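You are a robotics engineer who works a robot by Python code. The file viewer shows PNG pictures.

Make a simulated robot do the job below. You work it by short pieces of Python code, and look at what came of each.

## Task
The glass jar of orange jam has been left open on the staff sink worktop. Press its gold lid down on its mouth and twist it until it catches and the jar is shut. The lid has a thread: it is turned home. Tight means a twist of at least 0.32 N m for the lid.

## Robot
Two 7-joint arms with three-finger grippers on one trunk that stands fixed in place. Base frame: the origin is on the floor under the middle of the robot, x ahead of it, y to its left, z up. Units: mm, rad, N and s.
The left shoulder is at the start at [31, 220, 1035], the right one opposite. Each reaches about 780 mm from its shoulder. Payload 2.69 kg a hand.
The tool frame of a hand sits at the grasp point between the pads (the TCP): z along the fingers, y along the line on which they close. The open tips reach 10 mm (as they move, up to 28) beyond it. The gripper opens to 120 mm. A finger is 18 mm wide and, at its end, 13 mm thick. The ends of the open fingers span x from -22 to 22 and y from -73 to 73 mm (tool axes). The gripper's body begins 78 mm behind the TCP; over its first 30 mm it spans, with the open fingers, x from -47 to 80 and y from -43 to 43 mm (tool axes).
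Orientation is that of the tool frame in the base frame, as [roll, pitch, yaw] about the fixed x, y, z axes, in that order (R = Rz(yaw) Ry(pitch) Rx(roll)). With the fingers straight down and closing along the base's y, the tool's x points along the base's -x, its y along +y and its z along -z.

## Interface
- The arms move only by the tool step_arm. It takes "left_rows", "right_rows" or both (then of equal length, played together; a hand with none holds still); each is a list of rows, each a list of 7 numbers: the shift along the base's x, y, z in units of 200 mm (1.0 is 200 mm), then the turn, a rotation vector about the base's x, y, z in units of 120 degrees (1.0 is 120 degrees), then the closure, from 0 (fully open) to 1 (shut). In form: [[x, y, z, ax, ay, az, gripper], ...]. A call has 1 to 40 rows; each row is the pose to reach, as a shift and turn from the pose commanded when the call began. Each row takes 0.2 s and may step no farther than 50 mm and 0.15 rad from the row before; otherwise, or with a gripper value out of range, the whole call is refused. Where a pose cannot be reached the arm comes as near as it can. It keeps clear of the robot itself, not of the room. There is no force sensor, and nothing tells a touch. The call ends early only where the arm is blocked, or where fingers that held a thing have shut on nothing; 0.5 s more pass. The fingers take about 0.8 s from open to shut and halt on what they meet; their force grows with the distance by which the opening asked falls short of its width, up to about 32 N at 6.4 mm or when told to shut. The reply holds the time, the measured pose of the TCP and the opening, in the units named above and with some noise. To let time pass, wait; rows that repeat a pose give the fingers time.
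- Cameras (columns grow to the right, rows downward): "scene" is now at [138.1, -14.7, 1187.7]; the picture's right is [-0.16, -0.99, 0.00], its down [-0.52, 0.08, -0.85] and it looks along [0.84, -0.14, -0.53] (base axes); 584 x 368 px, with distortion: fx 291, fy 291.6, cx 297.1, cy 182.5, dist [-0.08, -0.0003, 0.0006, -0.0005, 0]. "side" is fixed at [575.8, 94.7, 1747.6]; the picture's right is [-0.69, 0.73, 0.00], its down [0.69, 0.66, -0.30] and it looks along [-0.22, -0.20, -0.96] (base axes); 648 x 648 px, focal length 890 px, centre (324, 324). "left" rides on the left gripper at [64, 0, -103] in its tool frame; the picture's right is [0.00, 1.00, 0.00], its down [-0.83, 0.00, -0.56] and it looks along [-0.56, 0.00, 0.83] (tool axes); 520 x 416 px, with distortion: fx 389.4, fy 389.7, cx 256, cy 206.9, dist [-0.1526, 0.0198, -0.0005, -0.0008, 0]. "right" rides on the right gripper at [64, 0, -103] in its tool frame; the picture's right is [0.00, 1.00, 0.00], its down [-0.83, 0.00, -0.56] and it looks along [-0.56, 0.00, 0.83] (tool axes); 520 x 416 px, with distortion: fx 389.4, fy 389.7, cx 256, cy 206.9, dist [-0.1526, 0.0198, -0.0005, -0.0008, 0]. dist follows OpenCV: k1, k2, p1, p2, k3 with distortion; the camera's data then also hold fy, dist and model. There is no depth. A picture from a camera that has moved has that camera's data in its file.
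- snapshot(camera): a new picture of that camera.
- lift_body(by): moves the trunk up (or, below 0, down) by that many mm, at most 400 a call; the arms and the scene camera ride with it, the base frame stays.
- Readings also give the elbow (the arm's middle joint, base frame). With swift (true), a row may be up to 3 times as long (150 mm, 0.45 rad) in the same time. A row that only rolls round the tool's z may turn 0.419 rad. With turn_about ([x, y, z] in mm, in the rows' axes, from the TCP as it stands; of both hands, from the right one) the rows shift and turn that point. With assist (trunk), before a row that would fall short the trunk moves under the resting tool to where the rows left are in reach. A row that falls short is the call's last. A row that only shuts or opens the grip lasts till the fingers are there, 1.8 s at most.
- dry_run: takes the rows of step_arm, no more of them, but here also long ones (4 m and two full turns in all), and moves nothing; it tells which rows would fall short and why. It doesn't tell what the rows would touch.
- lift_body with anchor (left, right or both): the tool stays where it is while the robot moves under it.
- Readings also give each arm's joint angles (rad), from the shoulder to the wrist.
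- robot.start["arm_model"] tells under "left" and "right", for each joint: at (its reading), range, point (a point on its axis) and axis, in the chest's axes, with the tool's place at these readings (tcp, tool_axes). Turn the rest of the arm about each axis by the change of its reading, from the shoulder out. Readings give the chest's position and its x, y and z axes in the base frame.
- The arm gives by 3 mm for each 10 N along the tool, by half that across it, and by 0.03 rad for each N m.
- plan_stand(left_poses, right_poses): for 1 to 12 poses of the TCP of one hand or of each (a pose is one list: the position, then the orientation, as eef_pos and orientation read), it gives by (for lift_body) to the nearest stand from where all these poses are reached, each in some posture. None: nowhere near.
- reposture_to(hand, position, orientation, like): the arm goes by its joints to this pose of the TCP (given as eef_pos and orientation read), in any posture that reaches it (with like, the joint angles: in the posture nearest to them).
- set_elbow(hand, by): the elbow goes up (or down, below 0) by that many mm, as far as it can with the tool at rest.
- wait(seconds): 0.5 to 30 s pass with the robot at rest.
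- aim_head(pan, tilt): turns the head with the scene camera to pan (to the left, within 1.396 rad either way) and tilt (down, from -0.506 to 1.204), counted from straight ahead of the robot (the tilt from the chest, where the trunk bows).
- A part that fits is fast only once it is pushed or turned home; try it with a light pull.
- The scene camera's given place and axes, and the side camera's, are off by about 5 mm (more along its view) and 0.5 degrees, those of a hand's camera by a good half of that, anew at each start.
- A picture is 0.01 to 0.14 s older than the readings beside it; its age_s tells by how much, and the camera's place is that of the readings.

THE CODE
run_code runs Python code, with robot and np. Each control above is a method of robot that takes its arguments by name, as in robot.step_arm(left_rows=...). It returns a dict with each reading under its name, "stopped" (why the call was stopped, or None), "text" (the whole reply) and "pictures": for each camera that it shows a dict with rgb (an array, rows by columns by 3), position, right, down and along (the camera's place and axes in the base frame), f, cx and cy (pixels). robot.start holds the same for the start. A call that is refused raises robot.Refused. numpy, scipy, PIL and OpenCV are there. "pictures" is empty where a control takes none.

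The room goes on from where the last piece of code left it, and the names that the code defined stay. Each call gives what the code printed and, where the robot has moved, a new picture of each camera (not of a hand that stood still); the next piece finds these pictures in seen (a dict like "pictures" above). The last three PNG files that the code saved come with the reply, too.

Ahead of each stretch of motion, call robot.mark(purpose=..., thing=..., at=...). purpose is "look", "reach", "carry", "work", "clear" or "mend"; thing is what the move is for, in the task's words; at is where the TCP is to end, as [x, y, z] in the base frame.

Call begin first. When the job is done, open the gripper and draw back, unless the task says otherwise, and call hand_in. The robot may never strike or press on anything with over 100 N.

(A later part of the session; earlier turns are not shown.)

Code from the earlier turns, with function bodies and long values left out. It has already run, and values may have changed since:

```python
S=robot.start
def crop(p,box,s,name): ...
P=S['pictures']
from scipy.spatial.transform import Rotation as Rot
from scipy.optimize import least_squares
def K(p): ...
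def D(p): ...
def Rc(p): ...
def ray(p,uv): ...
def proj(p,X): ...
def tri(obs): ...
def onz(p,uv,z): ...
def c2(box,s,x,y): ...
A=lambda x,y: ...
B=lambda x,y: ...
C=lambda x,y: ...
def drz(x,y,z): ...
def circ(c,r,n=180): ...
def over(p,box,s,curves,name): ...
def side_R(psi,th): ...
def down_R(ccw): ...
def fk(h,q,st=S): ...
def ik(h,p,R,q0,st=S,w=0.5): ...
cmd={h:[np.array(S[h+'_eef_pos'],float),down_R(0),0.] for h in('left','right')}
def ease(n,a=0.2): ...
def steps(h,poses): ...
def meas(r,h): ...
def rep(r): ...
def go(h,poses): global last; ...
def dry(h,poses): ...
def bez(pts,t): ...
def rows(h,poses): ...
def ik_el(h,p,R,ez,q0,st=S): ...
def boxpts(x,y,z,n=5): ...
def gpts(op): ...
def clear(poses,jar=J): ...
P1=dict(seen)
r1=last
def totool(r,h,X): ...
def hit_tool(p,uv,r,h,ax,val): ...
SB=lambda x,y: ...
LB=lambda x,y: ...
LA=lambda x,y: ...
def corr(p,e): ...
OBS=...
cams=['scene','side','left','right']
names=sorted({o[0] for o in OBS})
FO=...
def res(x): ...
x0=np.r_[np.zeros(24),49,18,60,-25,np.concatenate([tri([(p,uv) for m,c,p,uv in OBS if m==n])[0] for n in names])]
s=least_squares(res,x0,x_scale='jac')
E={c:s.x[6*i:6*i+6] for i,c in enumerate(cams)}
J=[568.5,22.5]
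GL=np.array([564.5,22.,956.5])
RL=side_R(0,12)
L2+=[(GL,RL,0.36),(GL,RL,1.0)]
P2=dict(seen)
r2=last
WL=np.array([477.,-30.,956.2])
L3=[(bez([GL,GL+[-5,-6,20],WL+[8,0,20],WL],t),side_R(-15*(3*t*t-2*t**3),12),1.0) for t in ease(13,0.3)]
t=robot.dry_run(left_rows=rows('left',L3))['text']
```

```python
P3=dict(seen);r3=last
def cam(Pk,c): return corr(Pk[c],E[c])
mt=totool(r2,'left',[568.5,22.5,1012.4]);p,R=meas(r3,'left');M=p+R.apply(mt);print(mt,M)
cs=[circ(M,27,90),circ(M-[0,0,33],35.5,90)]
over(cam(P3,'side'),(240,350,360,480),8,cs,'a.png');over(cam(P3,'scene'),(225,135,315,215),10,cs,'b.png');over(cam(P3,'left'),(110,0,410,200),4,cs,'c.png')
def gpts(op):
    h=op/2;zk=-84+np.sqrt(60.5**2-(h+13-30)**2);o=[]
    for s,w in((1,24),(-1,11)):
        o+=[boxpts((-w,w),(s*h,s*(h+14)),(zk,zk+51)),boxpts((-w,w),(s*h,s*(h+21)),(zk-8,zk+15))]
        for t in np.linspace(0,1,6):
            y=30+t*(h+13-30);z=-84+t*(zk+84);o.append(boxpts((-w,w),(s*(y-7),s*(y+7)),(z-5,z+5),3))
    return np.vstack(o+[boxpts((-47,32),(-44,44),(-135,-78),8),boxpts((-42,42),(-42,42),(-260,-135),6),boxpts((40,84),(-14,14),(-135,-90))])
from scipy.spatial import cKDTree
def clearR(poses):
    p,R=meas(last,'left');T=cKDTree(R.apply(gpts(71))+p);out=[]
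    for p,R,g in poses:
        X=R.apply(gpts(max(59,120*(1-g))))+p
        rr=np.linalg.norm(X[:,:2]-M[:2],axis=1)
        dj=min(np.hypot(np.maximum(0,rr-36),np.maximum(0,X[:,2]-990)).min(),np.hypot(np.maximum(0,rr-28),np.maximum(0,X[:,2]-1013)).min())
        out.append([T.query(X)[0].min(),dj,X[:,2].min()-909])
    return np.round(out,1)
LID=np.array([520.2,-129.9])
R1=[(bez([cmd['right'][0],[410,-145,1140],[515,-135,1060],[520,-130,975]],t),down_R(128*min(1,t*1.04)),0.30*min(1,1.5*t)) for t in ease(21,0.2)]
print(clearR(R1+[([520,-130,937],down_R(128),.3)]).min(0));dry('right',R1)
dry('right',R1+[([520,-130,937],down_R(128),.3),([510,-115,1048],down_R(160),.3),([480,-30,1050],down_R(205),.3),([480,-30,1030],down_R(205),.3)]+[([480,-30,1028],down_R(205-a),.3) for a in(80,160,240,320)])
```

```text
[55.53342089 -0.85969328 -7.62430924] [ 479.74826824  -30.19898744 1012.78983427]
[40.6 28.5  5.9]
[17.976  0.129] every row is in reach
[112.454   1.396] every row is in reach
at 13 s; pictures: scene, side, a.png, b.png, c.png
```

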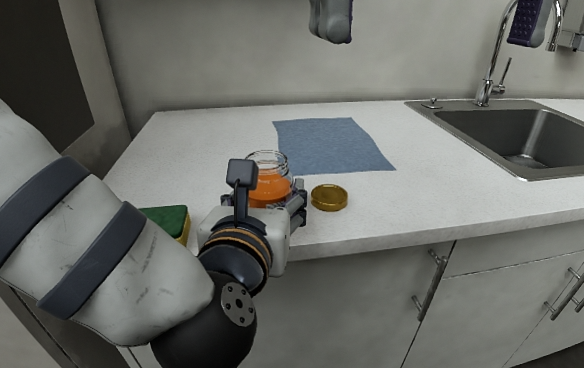

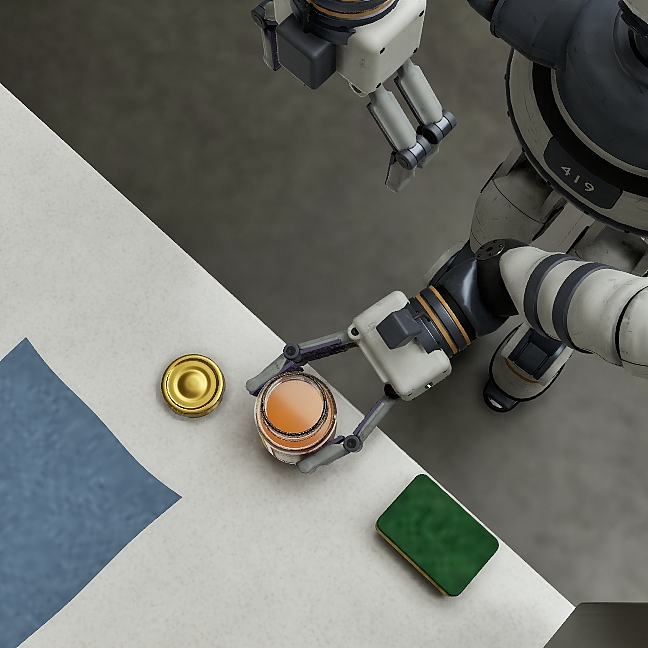

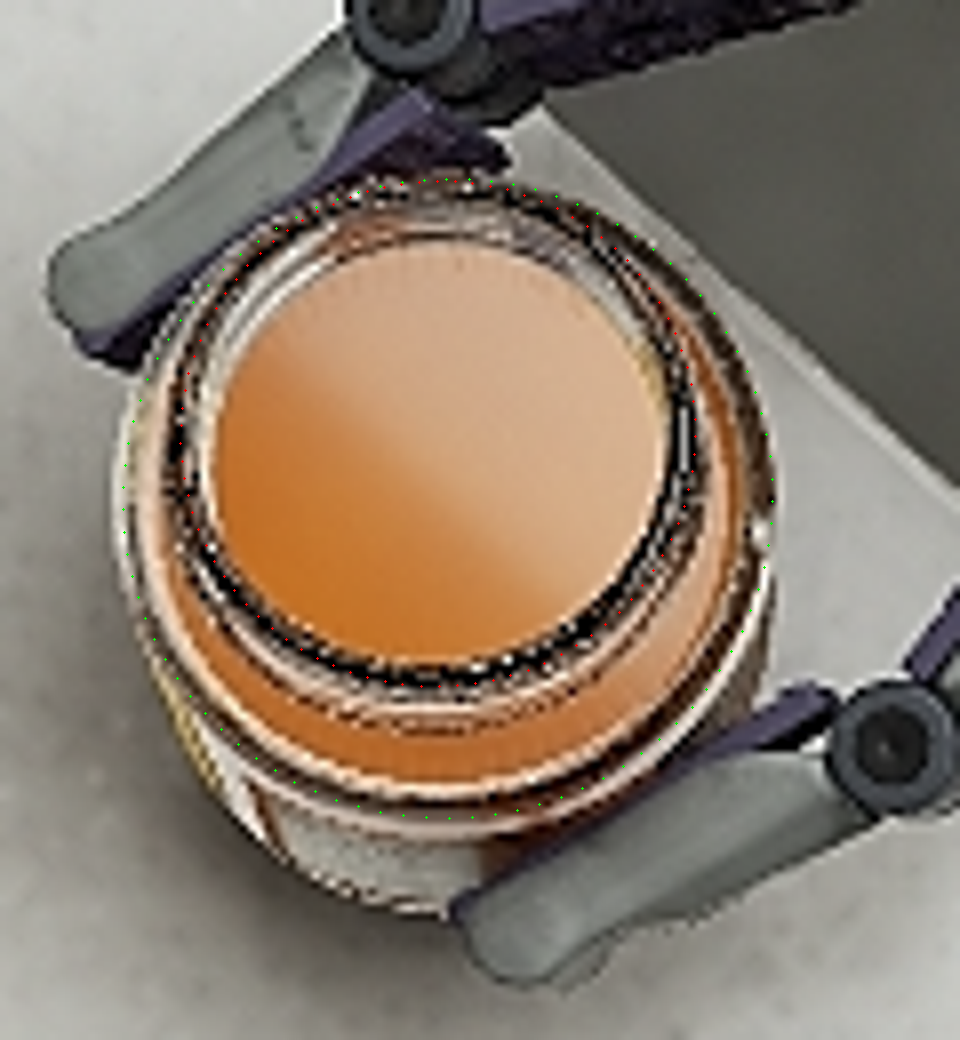

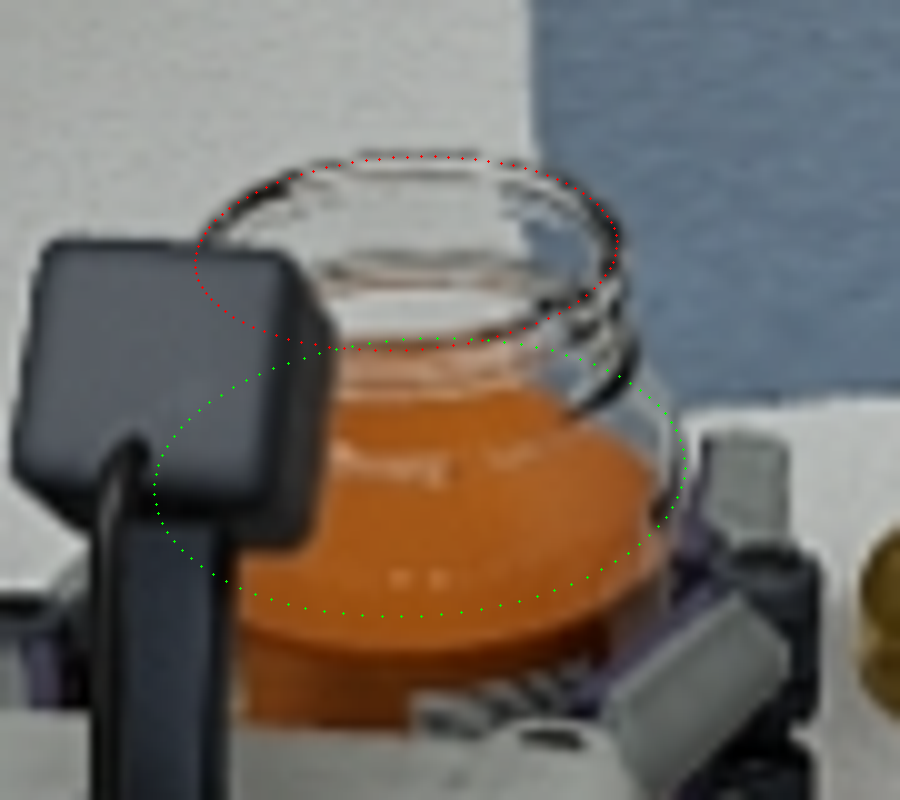

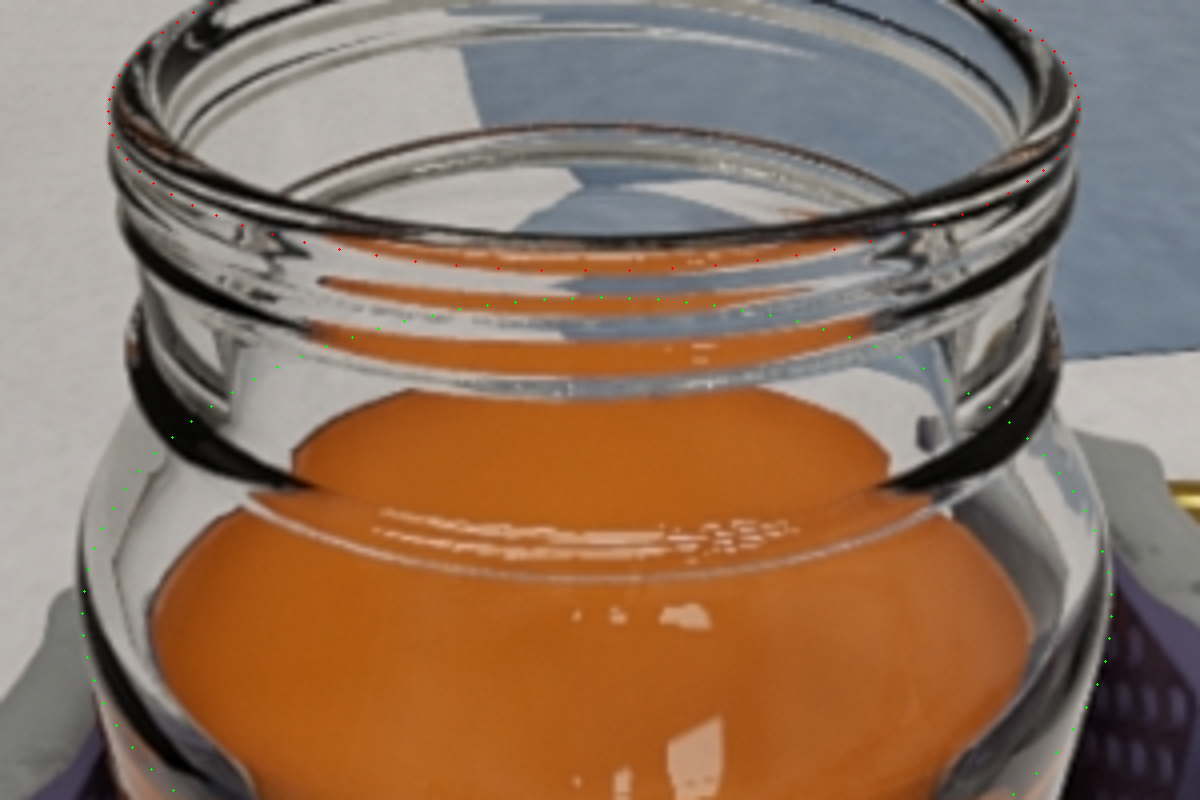

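```python
R1=[(bez([cmd['right'][0],[400,-140,1150],[512,-134,1085],[520,-130,1012]],t),down_R(128*t),0.30*min(1,1.5*t)) for t in ease(19,0.18)]
print(clearR(R1).min(0),steps('right',R1));t=robot.dry_run(right_rows=rows('right',R1))['text'];print(t)
if t.startswith('every'):
    robot.mark(purpose='reach',thing='gold lid',at=[520,-130,937])
    r=go('right',R1)
```

```text
[54.6 57.2 80.9] (np.float64(18.13137485727591), 0.1349796017742738)
every row is in reach
t 17.2 stopped None chest [10.6, 0.6, 1041.2]
  left [475.  -29.4 956.7] dp [-2.   0.6  0.5] dR [0.0001 0.0034 0.0003] open 70.3 q [2.564, 0.023, 0.852, 2.19, -2.721, -1.344, -0.702] elbow [271.0, 206.2, 1203.7]
  right [ 522.9 -129.7 1012.1] dp [2.9 0.3 0.1] dR [-0.0035 -0.002   0.0016] open 84.4 q [2.388, 0.201, 1.248, 0.819, -1.07, -1.763, -1.649] elbow [290.5, -253.9, 1168.5]
at 17 s; pictures: scene, right, side
```

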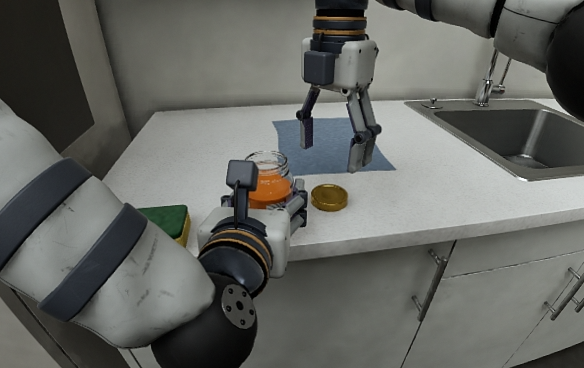

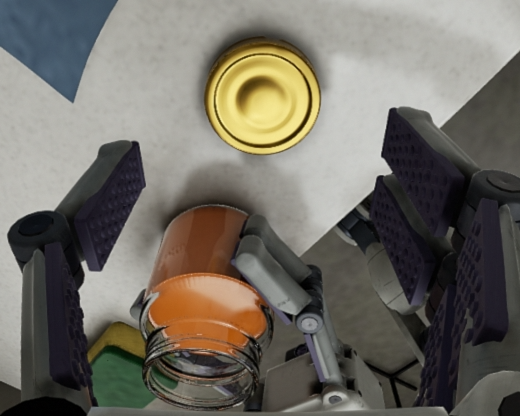

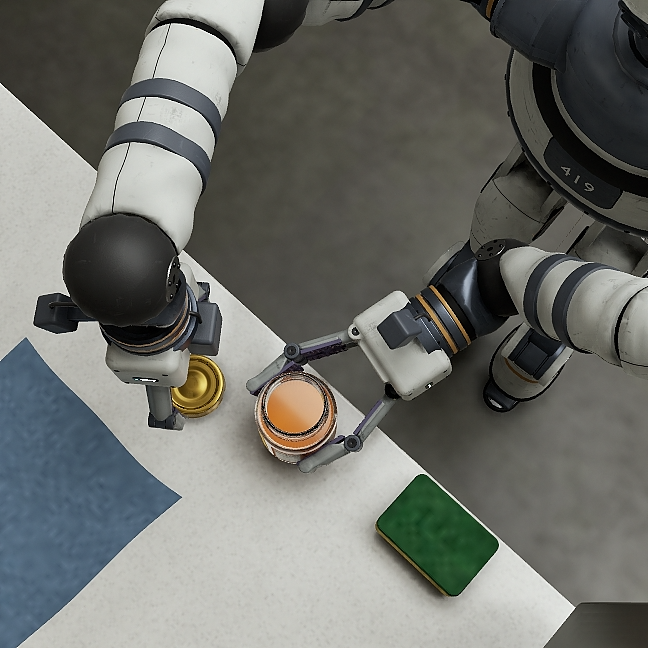

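```python
P4=dict(seen);r4=last
cs=[circ(M,27,90),circ([520.2,-129.9,921.7],29.5,90),circ([520.2,-129.9,909],29.5,90),np.array([[601.4,-62.6,910]])]
over(cam(P4,'right'),(190,25,340,170),7,cs,'a.png');over(cam(P4,'right'),(120,280,340,416),6,cs,'b.png');over(cam(P4,'right'),(0,80,520,330),3,cs,'c.png')
rs=robot.snapshot(camera='right');rep(rs) if 'right_eef_pos' in rs else print(rs.keys())
print(P4['right']['position'],rs['pictures']['right']['position'])
```

```text
dict_keys(['stopped', 'text', 'taken', 'pictures'])
[ 560.9 -179.9 1114.5] [ 560.9 -179.9 1114.5]
at 17 s; pictures: a.png, b.png, c.png
```

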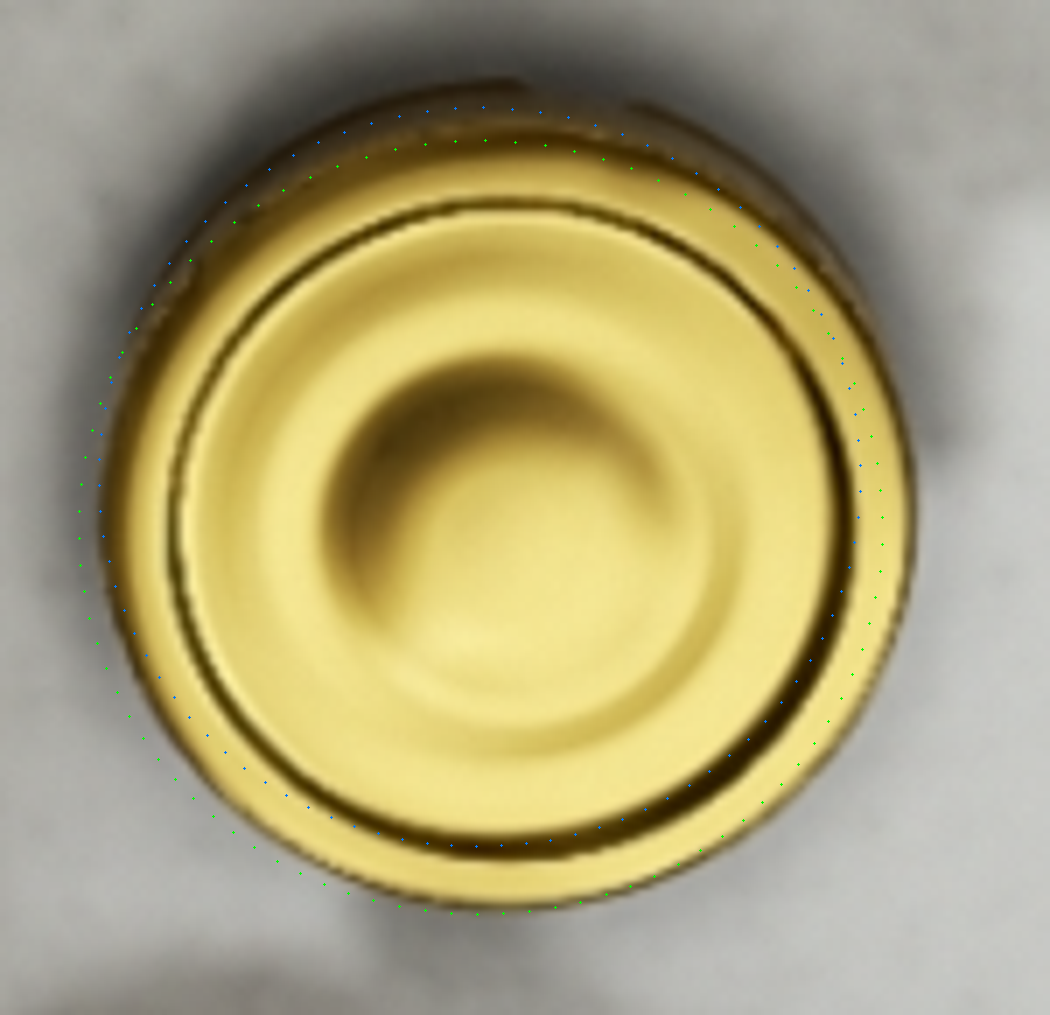

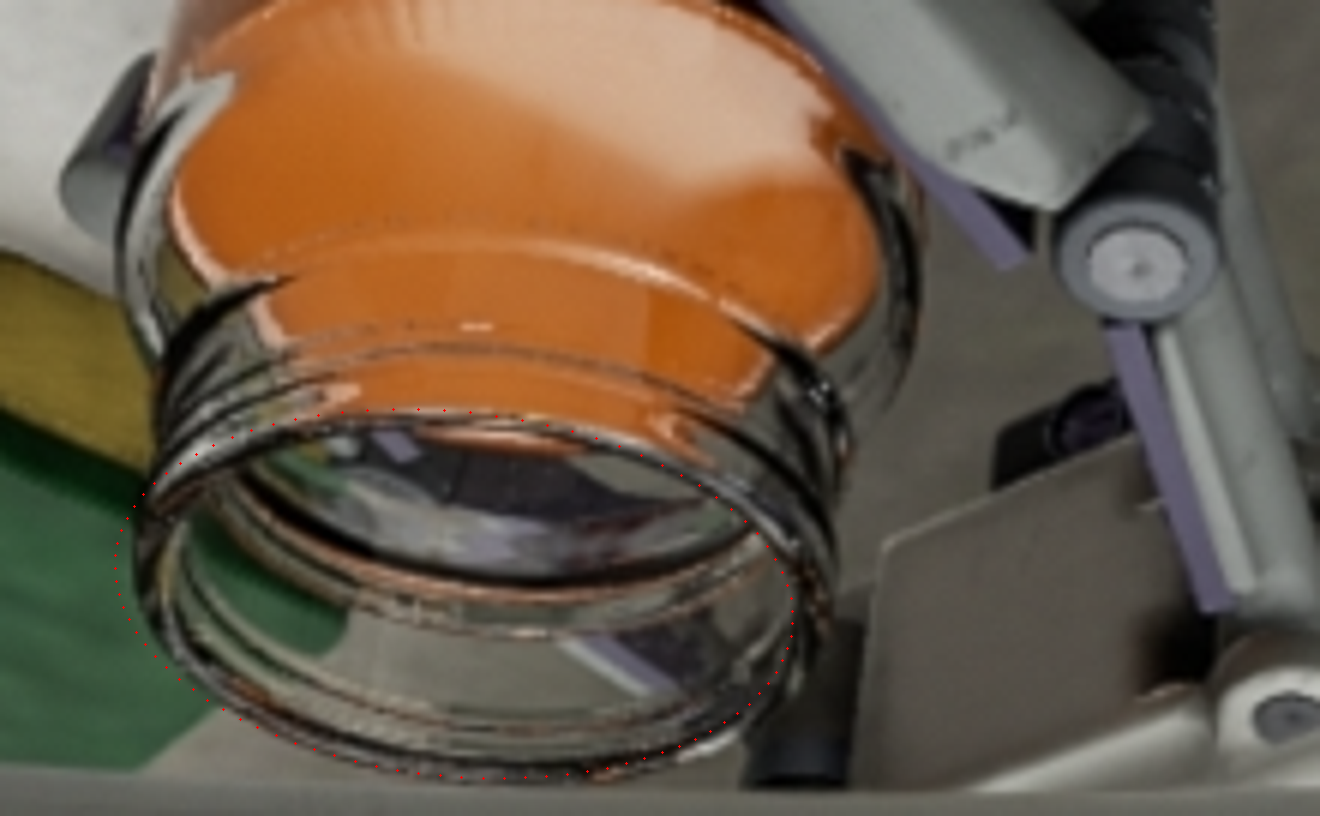

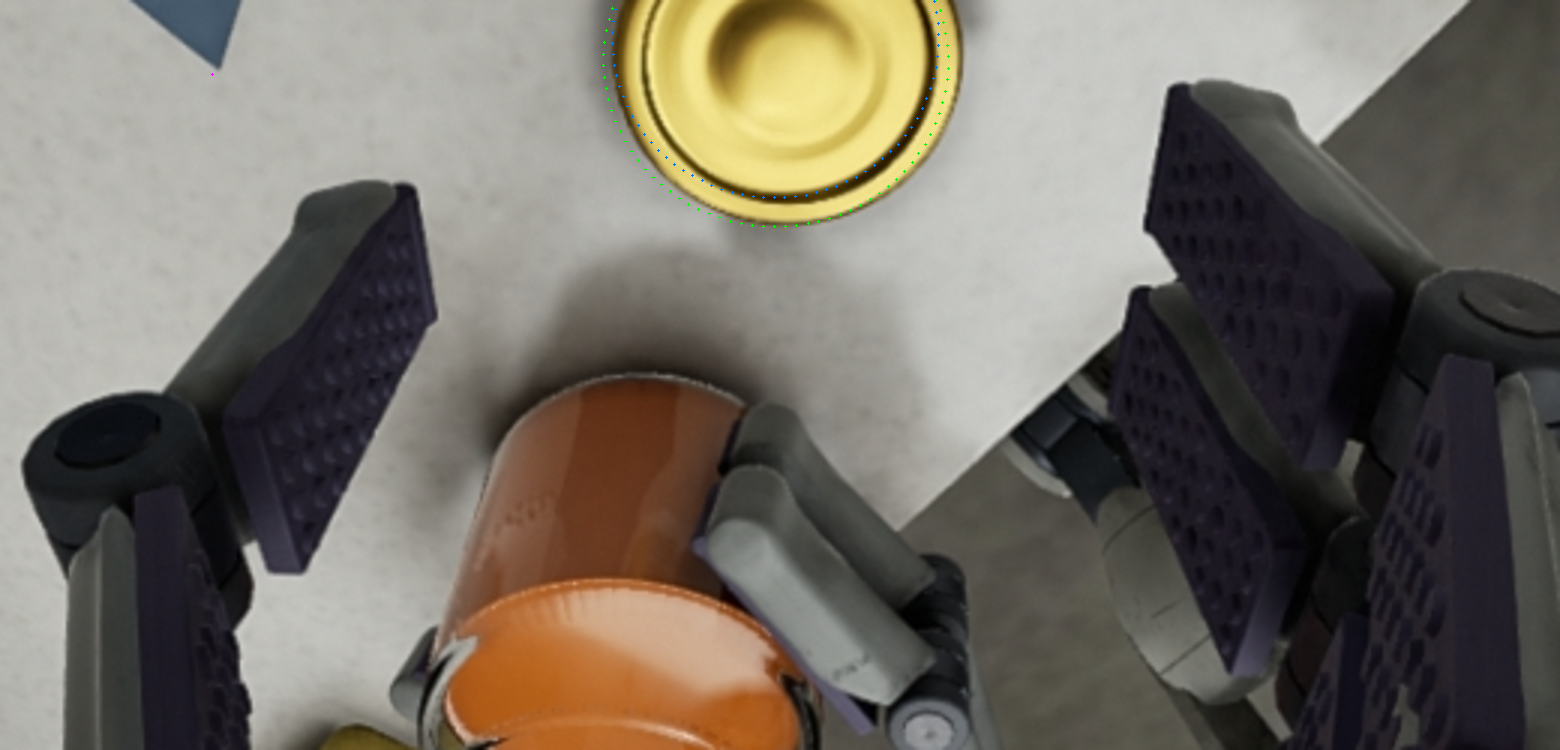

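```python
RA=lambda x,y:c2((190,25),7,x,y);RB=lambda x,y:c2((120,280),6,x,y);RC=lambda x,y:c2((0,80),3,x,y)
RF=[(RC(414,186),9,-1),(RC(437,317),-9,-1),(RC(1169,87),22,1),(RC(1143,227),4,1),(RC(1130,290),-4,1),(RC(1109,403),-22,1)]
ringL=[RA(*u) for u in((172,520),(510,203),(845,520),(510,848),(270,297),(745,295),(745,753),(272,756))]
edgeL=[RA(*u) for u in((99,520),(918,520),(510,912),(220,800),(796,795))]
ringM=[RB(*u) for u in((131,560),(832,600),(540,785),(300,745),(720,750),(175,665))]
def dcirc(p,c,r,uvs):
    return [(np.linalg.norm(onz(p,uv,c[2])[:2]-c[:2])-r) for uv in uvs]
n0=len(x0)
def res2(x):
    o=list(res(x[:n0]));e=x[18:24];p=corr(P4['right'],e);X={n:x[28+3*i:31+3*i] for i,n in enumerate(names)}
    pp,R=meas(r4,'right')
    for uv,xx,s_ in RF:o+=list((proj(p,pp+R.apply([xx,s_*x[n0],x[n0+1]]))[0]-uv)/1.0)
    o+=[(x[n0+1]-x[25]-3.9)/.4,(x[n0]-x[24]+7.05)/.4]
    o+=list((proj(p,X['cloth'])[0]-RC(221,70))/1.2)
    o+=list(np.array(dcirc(p,X['lid'],x[n0+2],ringL))/.6)
    M2=x[n0+3:n0+6];o+=list(np.array(dcirc(p,M2-[0,0,1],27.4,ringM))/.8)
    a,b=meas(r4,'left');o+=list((M2-(a+b.apply(totool(r2,'left',X['mouth']))))/.8)
    o+=list((proj(p,a+b.apply([23,x[n0+6],x[n0+7]]))[0]-RB(1138,266))/1.5)
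    o+=list((proj(corr(P3['side'],x[6:12]),a+b.apply([23,x[n0+6],x[n0+7]]))[0]-c2((240,350),8,408,8))/.6)
    return np.array(o)
s2=least_squares(res2,np.r_[s.x,42.6,22,25,M,50,-26],x_scale='jac');E={c:s2.x[6*i:6*i+6] for i,c in enumerate(cams)}
np.set_printoptions(suppress=True,linewidth=160)
for c in cams:print(c,E[c].round(4))
print(s2.x[24:28].round(1),{n:s2.x[28+3*i:31+3*i].round(1) for i,n in enumerate(names)},s2.x[n0:].round(1),s2.fun.round(1))
```

```text
scene [ 2.1094  0.0379  6.1482 -0.0009  0.0006  0.0014]
side [ 0.8115  0.2389 -1.8618 -0.0026 -0.0011  0.0017]
left [-1.3321 -1.5746 -1.7479  0.0029  0.      0.003 ]
right [-3.8693 -1.6815 -1.3856 -0.0038  0.0049 -0.002 ]
[ 49.9  18.   62.9 -32.3] {'cloth': array([602.2, -63.2, 909.2]), 'cloth2': array([907. , -69.9, 909.6]), 'lab1': array([533.4,  17.2, 967.6]), 'lab2': array([533.5,  17.3, 925. ]), 'lid': array([ 521. , -130.7,  920.6]), 'mouth': array([ 568.9,   22.4, 1012.4])} [  43.2   21.8   24.7  479.8  -29.8 1013.2   48.5  -24.8] [-0.1 -0.2 -0.2 -0.1 -0.  -0.2 -0.1 -0.8 -0.1 -0.2 -0.3  0.2  0.   0.3  0.3  0.1 -0.4  0.6 -0.3  0.5 -0.1  0.9 -0.3 -0.3 -0.3 -0.4  1.1  0.9 -0.4  0.8 -0.1
  0.6 -0.2 -0.5 -0.  -0.3  0.4 -0.4  0.7  0.4 -0.   0.   0.6 -0.1 -0.  -0.4  0.5 -0.5 -0.4 -0.1 -0.1 -0.1  0.3  0.4 -0.3  0.7  0.8 -1.  -0.3 -0.1 -0.2  0.
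 -0.5 -0.9  0.5  0.6  0.6  0.4  0.7  0.   1.2 -0.2  0.1  0.2  0.3  0.1 -0.4 -0.4 -0.2  0.3 -0.7 -0.9 -0.6  0.8  0.   0.8 -2.1 -0.9 -0.5 -1.1  1.4 -0.5  0.
 -0.1 -0.4  0.2 -0.1 -0.6 -0.3  0.4  0.2 -1.2 -0.8  0.8 -0.3  0.7 -0.3  0.1  0.3 -0.1 -0.1 -0.1  0.4 -0.2 -0.2  0.1  0.8  0.9 -0.1  0.1  0.4  0.3  0.   0.1
  0.8 -0.7  0.1 -0.  -0.5]
at 17 s; pictures: none, as the robot has not moved
```

```python
M=np.array([479.8,-29.8,1012.9])
GR=np.array([520.,-130.8,937.8])
R2=[(bez([cmd['right'][0],GR],t),down_R(128),0.30+0.07*t) for t in ease(8,0.35)]
r=go('right',R2)
```

```text
t 19.2 stopped None chest [13.7, 0.1, 1039.7]
  left [474.9 -29.3 956.7] dp [-2.1  0.7  0.5] dR [0.0001 0.0034 0.0003] open 70.3 q [2.569, 0.024, 0.853, 2.192, -2.717, -1.344, -0.705] elbow [270.8, 206.3, 1204.1]
  right [ 521.5 -130.6  936.9] dp [ 1.5  0.2 -0.9] dR [ 0.005  -0.0032  0.0016] open 75.5 q [2.3, 0.305, 1.223, 1.061, -1.122, -1.583, -1.543] elbow [296.5, -283.1, 1139.9]
at 19 s; pictures: scene, right, side
```

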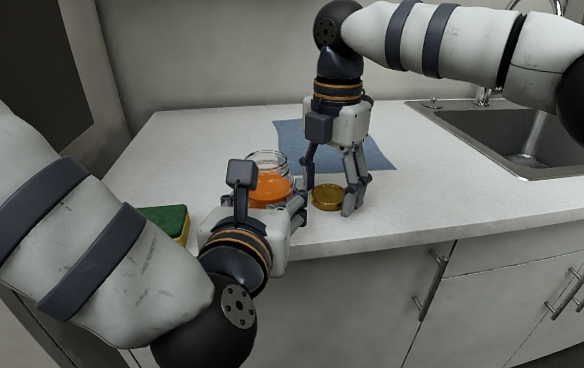

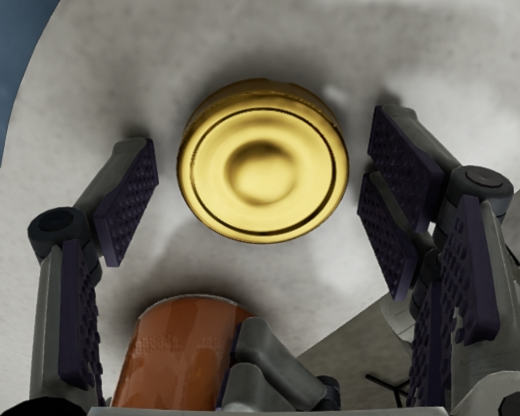

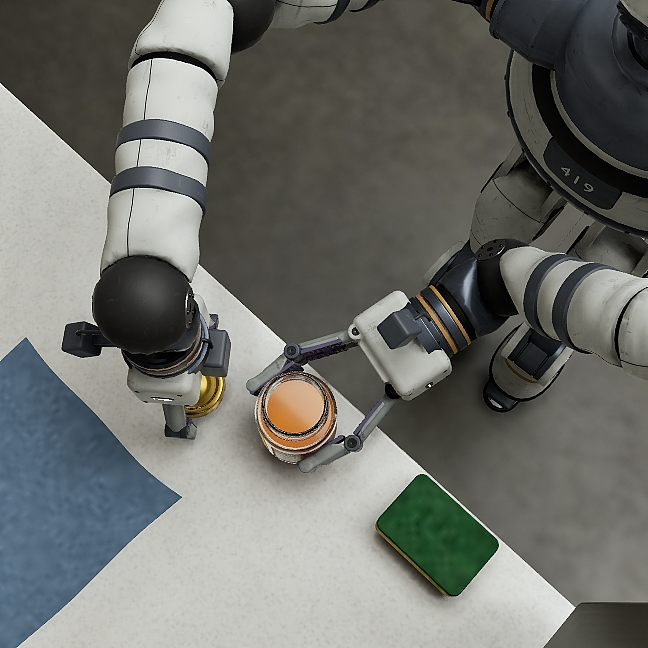

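```python
P5=dict(seen);r5=last
pp,R=meas(r5,'right')
tips=R.apply([[x,s_*38.7,23.6] for x,s_ in((9,-1),(-9,-1),(22,1),(4,1),(-4,1),(-22,1))])+pp
cs=[circ([521,-130.7,920.6],24.7,90),circ([521,-130.7,920.6],30,90),circ([521,-130.7,908.7],30,90),tips]
over(cam(P5,'right'),(130,60,400,260),5,cs,'a.png');over(cam(P5,'scene'),(290,160,380,230),10,cs,'b.png')
```

```text
at 19 s; pictures: a.png, b.png
```

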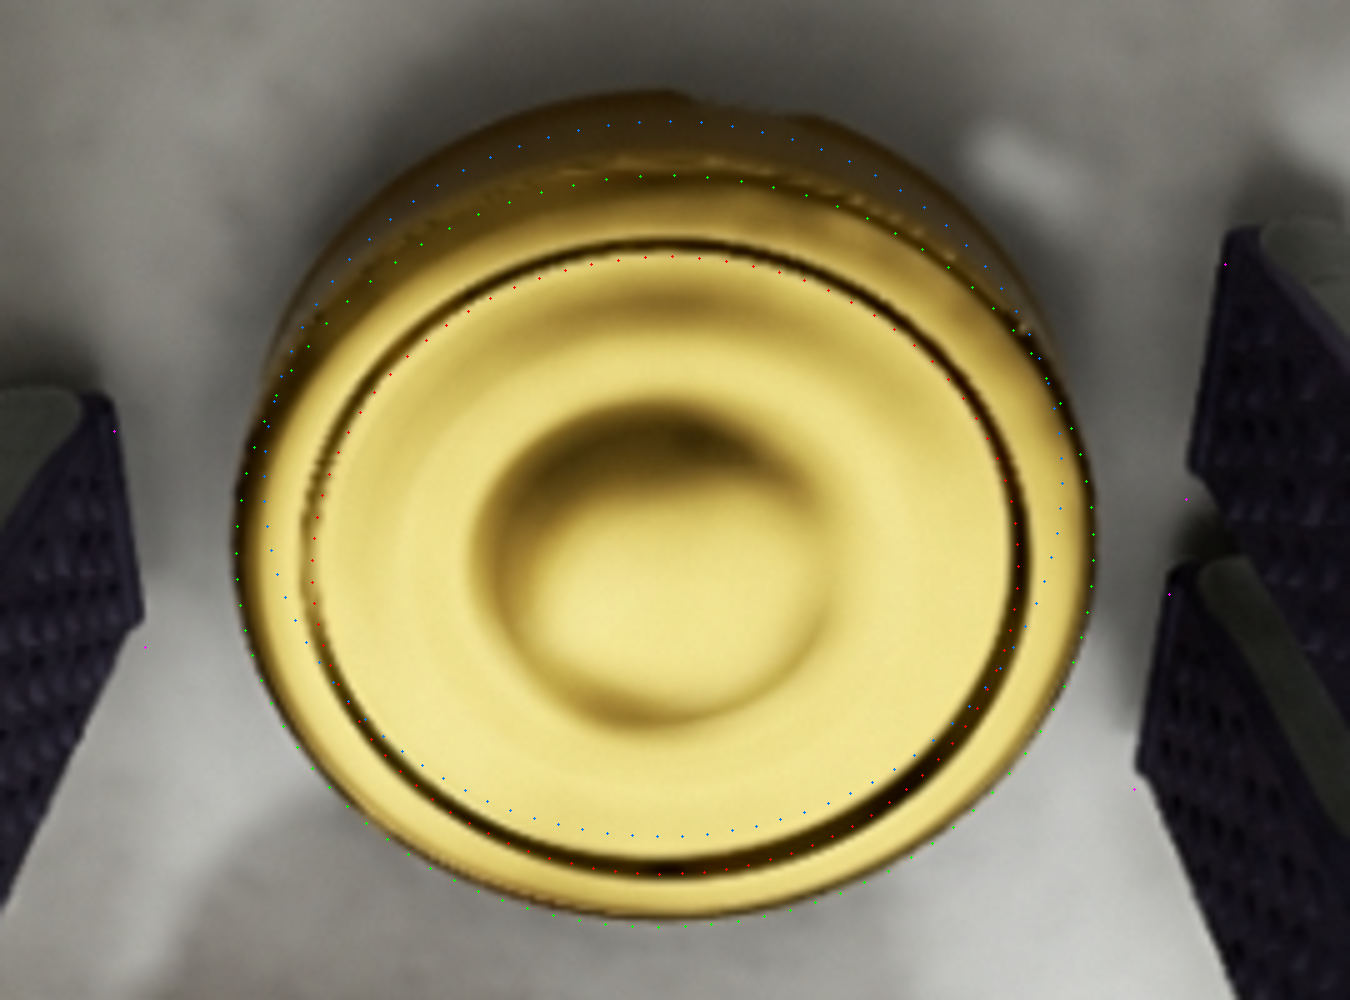

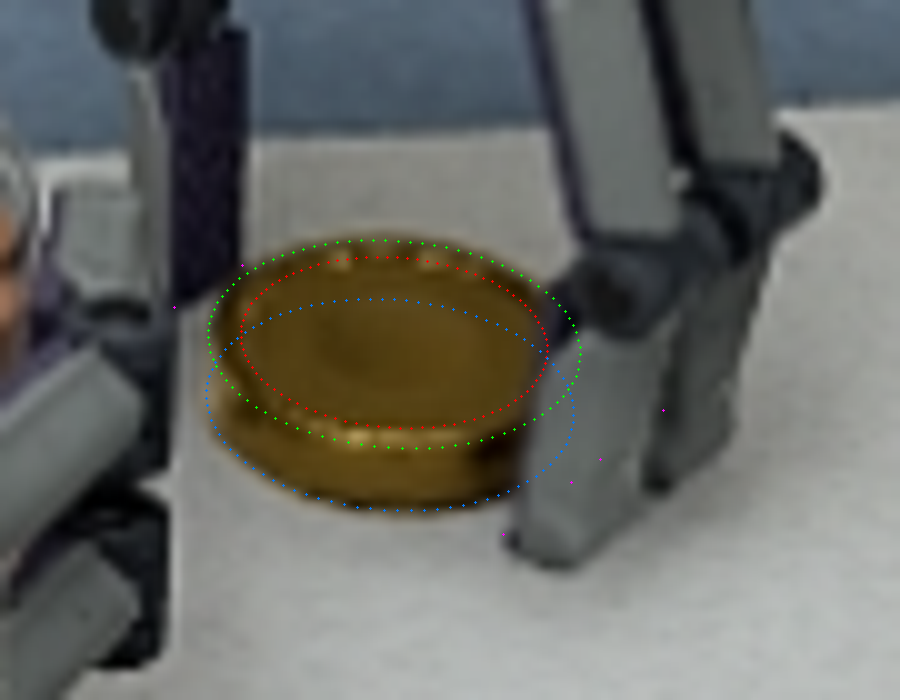

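```python
for Pk,rr,h in((P,S,'right'),(P4,r4,'right'),(P5,r5,'right'),(P,S,'left'),(P1,r1,'left'),(P2,r2,'left'),(P3,r3,'left')):
    a,b=meas(rr,h);print(h,totool(rr,h,Pk[h]['position']).round(1),b.inv().apply(Pk[h]['along']).round(4),b.inv().apply(Pk[h]['right']).round(4))
    f=fk(h,rr[h+'_joint angles'],rr);print('    fk-meas',(f[0]-a).round(1),(f[1]*b.inv()).as_rotvec().round(4))
```

```text
right [  62.3   -1.5 -101.8] [-0.5572  0.0027  0.8303] [0.0059 1.     0.0006]
    fk-meas [-1.   0.8  0.4] [-0.0015 -0.0015  0.0008]
right [  63.4    1.1 -102.1] [-0.5571  0.0037  0.8304] [ 0.004   1.     -0.0018]
    fk-meas [-3.   1.3  1.1] [ 0.0003 -0.0002 -0.0018]
right [  65.2    1.  -102. ] [-0.5536  0.0035  0.8329] [ 0.0028  1.     -0.0023]
    fk-meas [ 0.6  0.3 -0.2] [-0.0019  0.0003 -0.0029]
left [  63.9    2.  -103.9] [-0.5546 -0.0009  0.8321] [-0.0021  1.     -0.0003]
    fk-meas [-2.2  1.   0.2] [ 0.0006  0.0004 -0.0002]
left [  64.8    1.1 -103.4] [-0.5556 -0.0036  0.8314] [-0.0037  1.      0.0018]
    fk-meas [-1.6  1.   0.1] [0.0005 0.0022 0.0017]
left [  64.3   -0.4 -102.8] [-0.5553 -0.0014  0.8317] [-0.0045  1.     -0.0013]
    fk-meas [-2.4  1.1 -0.4] [-0.0009  0.0012 -0.0003]
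left [  64.4    0.  -101.9] [-0.5586 -0.0024  0.8295] [-0.0033  1.      0.0008]
    fk-meas [-1.1  0.7 -0.2] [0.0007 0.0012 0.0025]
at 19 s; pictures: none, as the robot has not moved
```

```python
def toolcam(Pk,rr,h):
    q=cam(Pk,h);a,b=meas(rr,h);o=dict(q);o['position']=b.inv().apply(q['position']-a)
    for k in('right','down','along'):o[k]=b.inv().apply(q[k])
    return o
TC={'right':toolcam(P4,r4,'right'),'left':toolcam(P1,r1,'left')}
def tc(Pk,h): o=dict(TC[h]);o['rgb']=Pk[h]['rgb'];return o
from scipy.ndimage import map_coordinates
def ringfit(p,c0,r0=24.7,tilt=False):
    g=p['rgb'].astype(float).mean(2);c=np.array(c0,float)
    for it,w in enumerate((3,1.5)):
        pts=[]
        for a in np.linspace(0,2*np.pi,72,endpoint=False):
            rr=np.linspace(r0-w,r0+w,61);uv=proj(p,c+np.c_[rr*np.cos(a),rr*np.sin(a),0*rr]);v=map_coordinates(g,uv.T[::-1],order=1);k=v.argmin()
            if 3<k<57 and min(v[0],v[-1])-v[k]>12:pts.append(uv[k])
        f=least_squares(lambda x:dcirc(p,x,r0,pts),c,loss='soft_l1',f_scale=.2);c=f.x
    return c.round(2),len(pts),np.std(f.fun).round(2)
c4=ringfit(tc(P4,'right'),totool(r4,'right',[521,-130.7,920.6]));c5=ringfit(tc(P5,'right'),[0,0,16]);print(c4,c5)
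c=c5[0]
tips=np.array([[x,s_*38.7,23.6] for x,s_ in((9,-1),(-9,-1),(22,1),(4,1),(-4,1),(-22,1))])
over(tc(P5,'right'),(130,60,400,260),5,[circ(c,24.7,90),circ(c,30,90),circ(c+[0,0,13],30,90),tips],'a.png')
```

```text
(array([-0.87,  1.89, 91.71]), 72, np.float64(0.13)) (array([-1.27,  0.6 , 14.98]), 72, np.float64(0.16))
at 19 s; pictures: a.png
```

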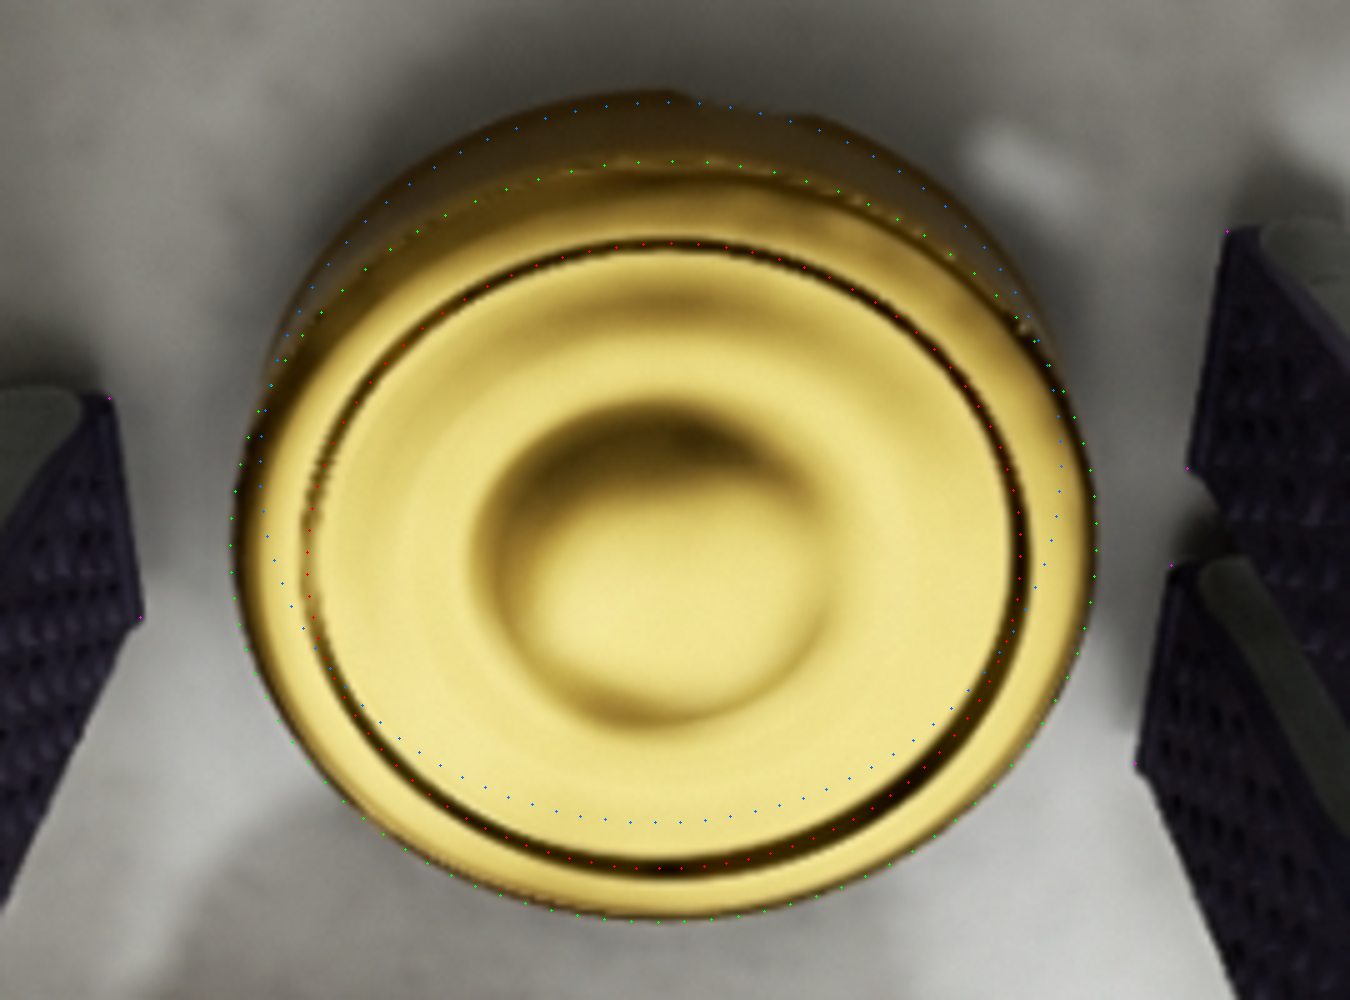

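```python
GR2=GR+[-1.0,0.5,0]
r=go('right',[(GR2,down_R(128),0.45),(GR2,down_R(128),1.0)])
P6=r['pictures'];r6=r;print(P6.keys())
print(ringfit(tc(P6,'right'),[0,0,16]))
```

```text
t 20.5 stopped None chest [13.7, 0.1, 1039.6]
  left [474.9 -29.3 956.7] dp [-2.1  0.7  0.5] dR [-0.0006  0.0005  0.0023] open 70.3 q [2.569, 0.024, 0.853, 2.192, -2.717, -1.344, -0.705] elbow [270.8, 206.3, 1204.1]
  right [ 519.3 -129.4  937.7] dp [ 0.3  0.9 -0.1] dR [-0.001  -0.0003 -0.0004] open 60.5 q [2.304, 0.302, 1.22, 1.063, -1.119, -1.585, -1.539] elbow [297.1, -281.8, 1139.8]
dict_keys([])
Traceback (most recent call last):
  File "code24", line 5, in <module>
    print(ringfit(tc(P6,'right'),[0,0,16]))
                  ~~^^^^^^^^^^^^
  File "code23", line 7, in tc
    def tc(Pk,h): o=dict(TC[h]);o['rgb']=Pk[h]['rgb'];return o
                                         ~~^^^
KeyError: 'right'
at 21 s; pictures: scene, right, side
```

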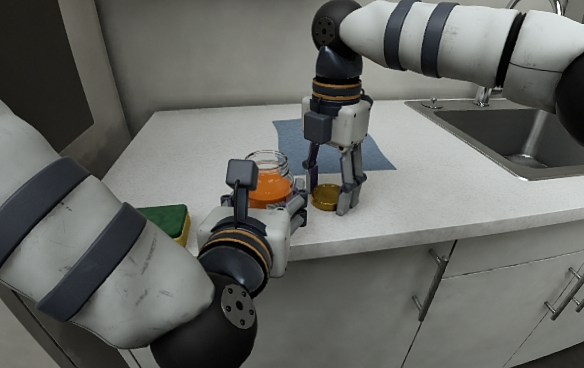

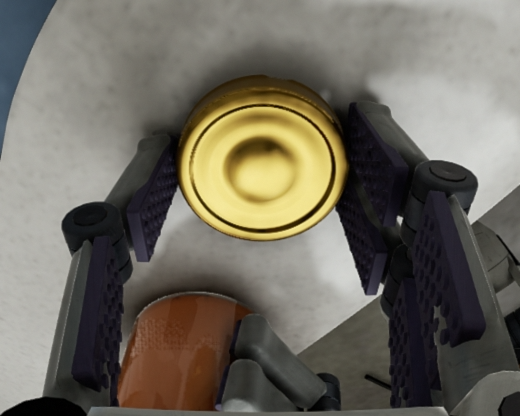

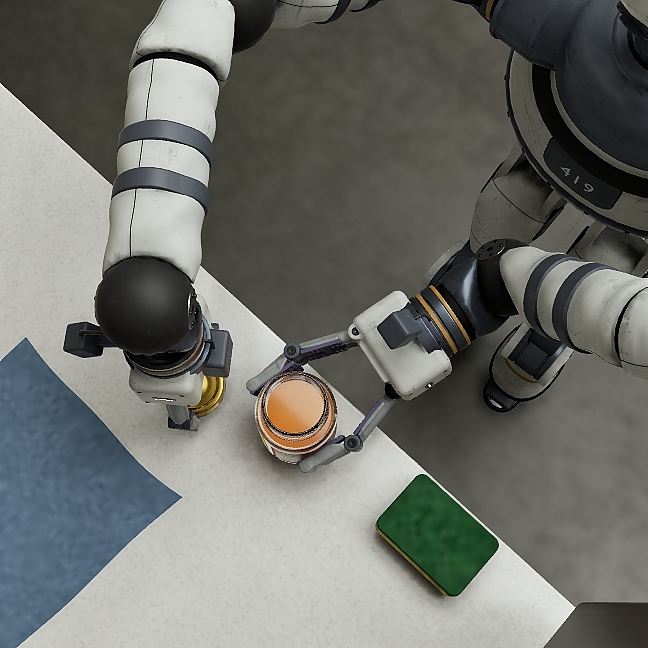

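```python
P6=dict(seen);print(ringfit(tc(P6,'right'),[0,0,16]))
HV=np.array([479.3,-30.3,1047.5])
R3=[(bez([GR2,GR2+[0,0,75],[512,-125,1062],[492,-70,1062],HV],t),down_R(128+75*(3*t*t-2*t**3)),1.0) for t in ease(17,0.28)]
for (p,R,g),c in zip(R3,clearR([(p,R,.49) for p,R,g in R3])):
    d=np.linalg.norm(p[:2]-M[:2]);print(p.round(0),c,'lid-neck',round(np.hypot(max(0,d-59),max(0,p[2]-29.5-1013)),1))
print(steps('right',R3));t=robot.dry_run(right_rows=rows('right',R3))['text'];print(t)
if t.startswith('every'):
    robot.mark(purpose='carry',thing='gold lid',at=[479.5,-30,1033])
    r=go('right',R3)
    def snaps(cs=('scene','side','left','right')): return {c:robot.snapshot(camera=c)['pictures'][c] for c in cs}
    P7=snaps();r7=r
    print(ringfit(tc(P7,'right'),[0,0,16]))
    crop(P7['left'],(60,0,460,220),3,'a.png');crop(P7['scene'],(220,115,320,205),10,'b.png')
```

```text
(array([-0.32,  0.38, 15.53]), 72, np.float64(0.16))
[ 519. -130.  941.] [44.8 29.   6.5] lid-neck 48.9
[ 519. -130.  952.] [47.  32.5 16.6] lid-neck 48.8
[ 519. -130.  966.] [47.7 41.2 31.5] lid-neck 48.2
[ 518. -129.  984.] [44.8 50.7 48.6] lid-neck 46.9
[ 516. -126. 1000.] [39.4 43.9 65.3] lid-neck 44.2
[ 514. -123. 1015.] [35.6 34.9 79.8] lid-neck 40.0
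[ 512. -118. 1027.] [35.9 26.6 92. ] lid-neck 34.4
[ 509. -111. 1037.] [ 39.2  20.2 102. ] lid-neck 27.1
[ 505. -103. 1045.] [ 44.    9.3 109.6] lid-neck 18.4
[ 502.  -93. 1050.] [ 47.7  11.1 115.1] lid-neck 11.0
[ 497.  -82. 1053.] [ 50.4  14.4 118.4] lid-neck 10.8
[ 493.  -71. 1055.] [ 52.4  15.7 119.7] lid-neck 12.2
[ 489.  -59. 1054.] [ 51.4  15.2 119.2] lid-neck 11.7
[ 485.  -47. 1052.] [ 46.4  13.4 117.4] lid-neck 9.8
[ 482.  -38. 1050.] [ 41.7  11.1 115.1] lid-neck 7.5
[ 480.  -32. 1048.] [ 40.2   9.2 113.2] lid-neck 5.7
[ 479.  -30. 1048.] [ 40.1   8.9 112.5] lid-neck 5.0
(np.float64(17.15684901908899), 0.14443309942495425)
every row is in reach
t 24.2 stopped None chest [12.6, 0.1, 1039.8]
  left [475.1 -29.5 956.7] dp [-1.9  0.5  0.5] dR [-0.001   0.0006  0.0003] open 70.3 q [2.566, 0.023, 0.852, 2.19, -2.721, -1.344, -0.702] elbow [267.7, 205.7, 1204.2]
  right [ 480.3  -30.9 1046.4] dp [ 1.  -0.6 -1.1] dR [-0.0017  0.0025 -0.0004] open 60.5 q [2.403, 0.007, 1.45, 0.764, -1.115, -1.868, -2.749] elbow [284.2, -194.1, 1176.6]
(array([-0.32,  0.41, 15.56]), 72, np.float64(0.15))
at 24 s; pictures: scene, right, side, a.png, b.png
```

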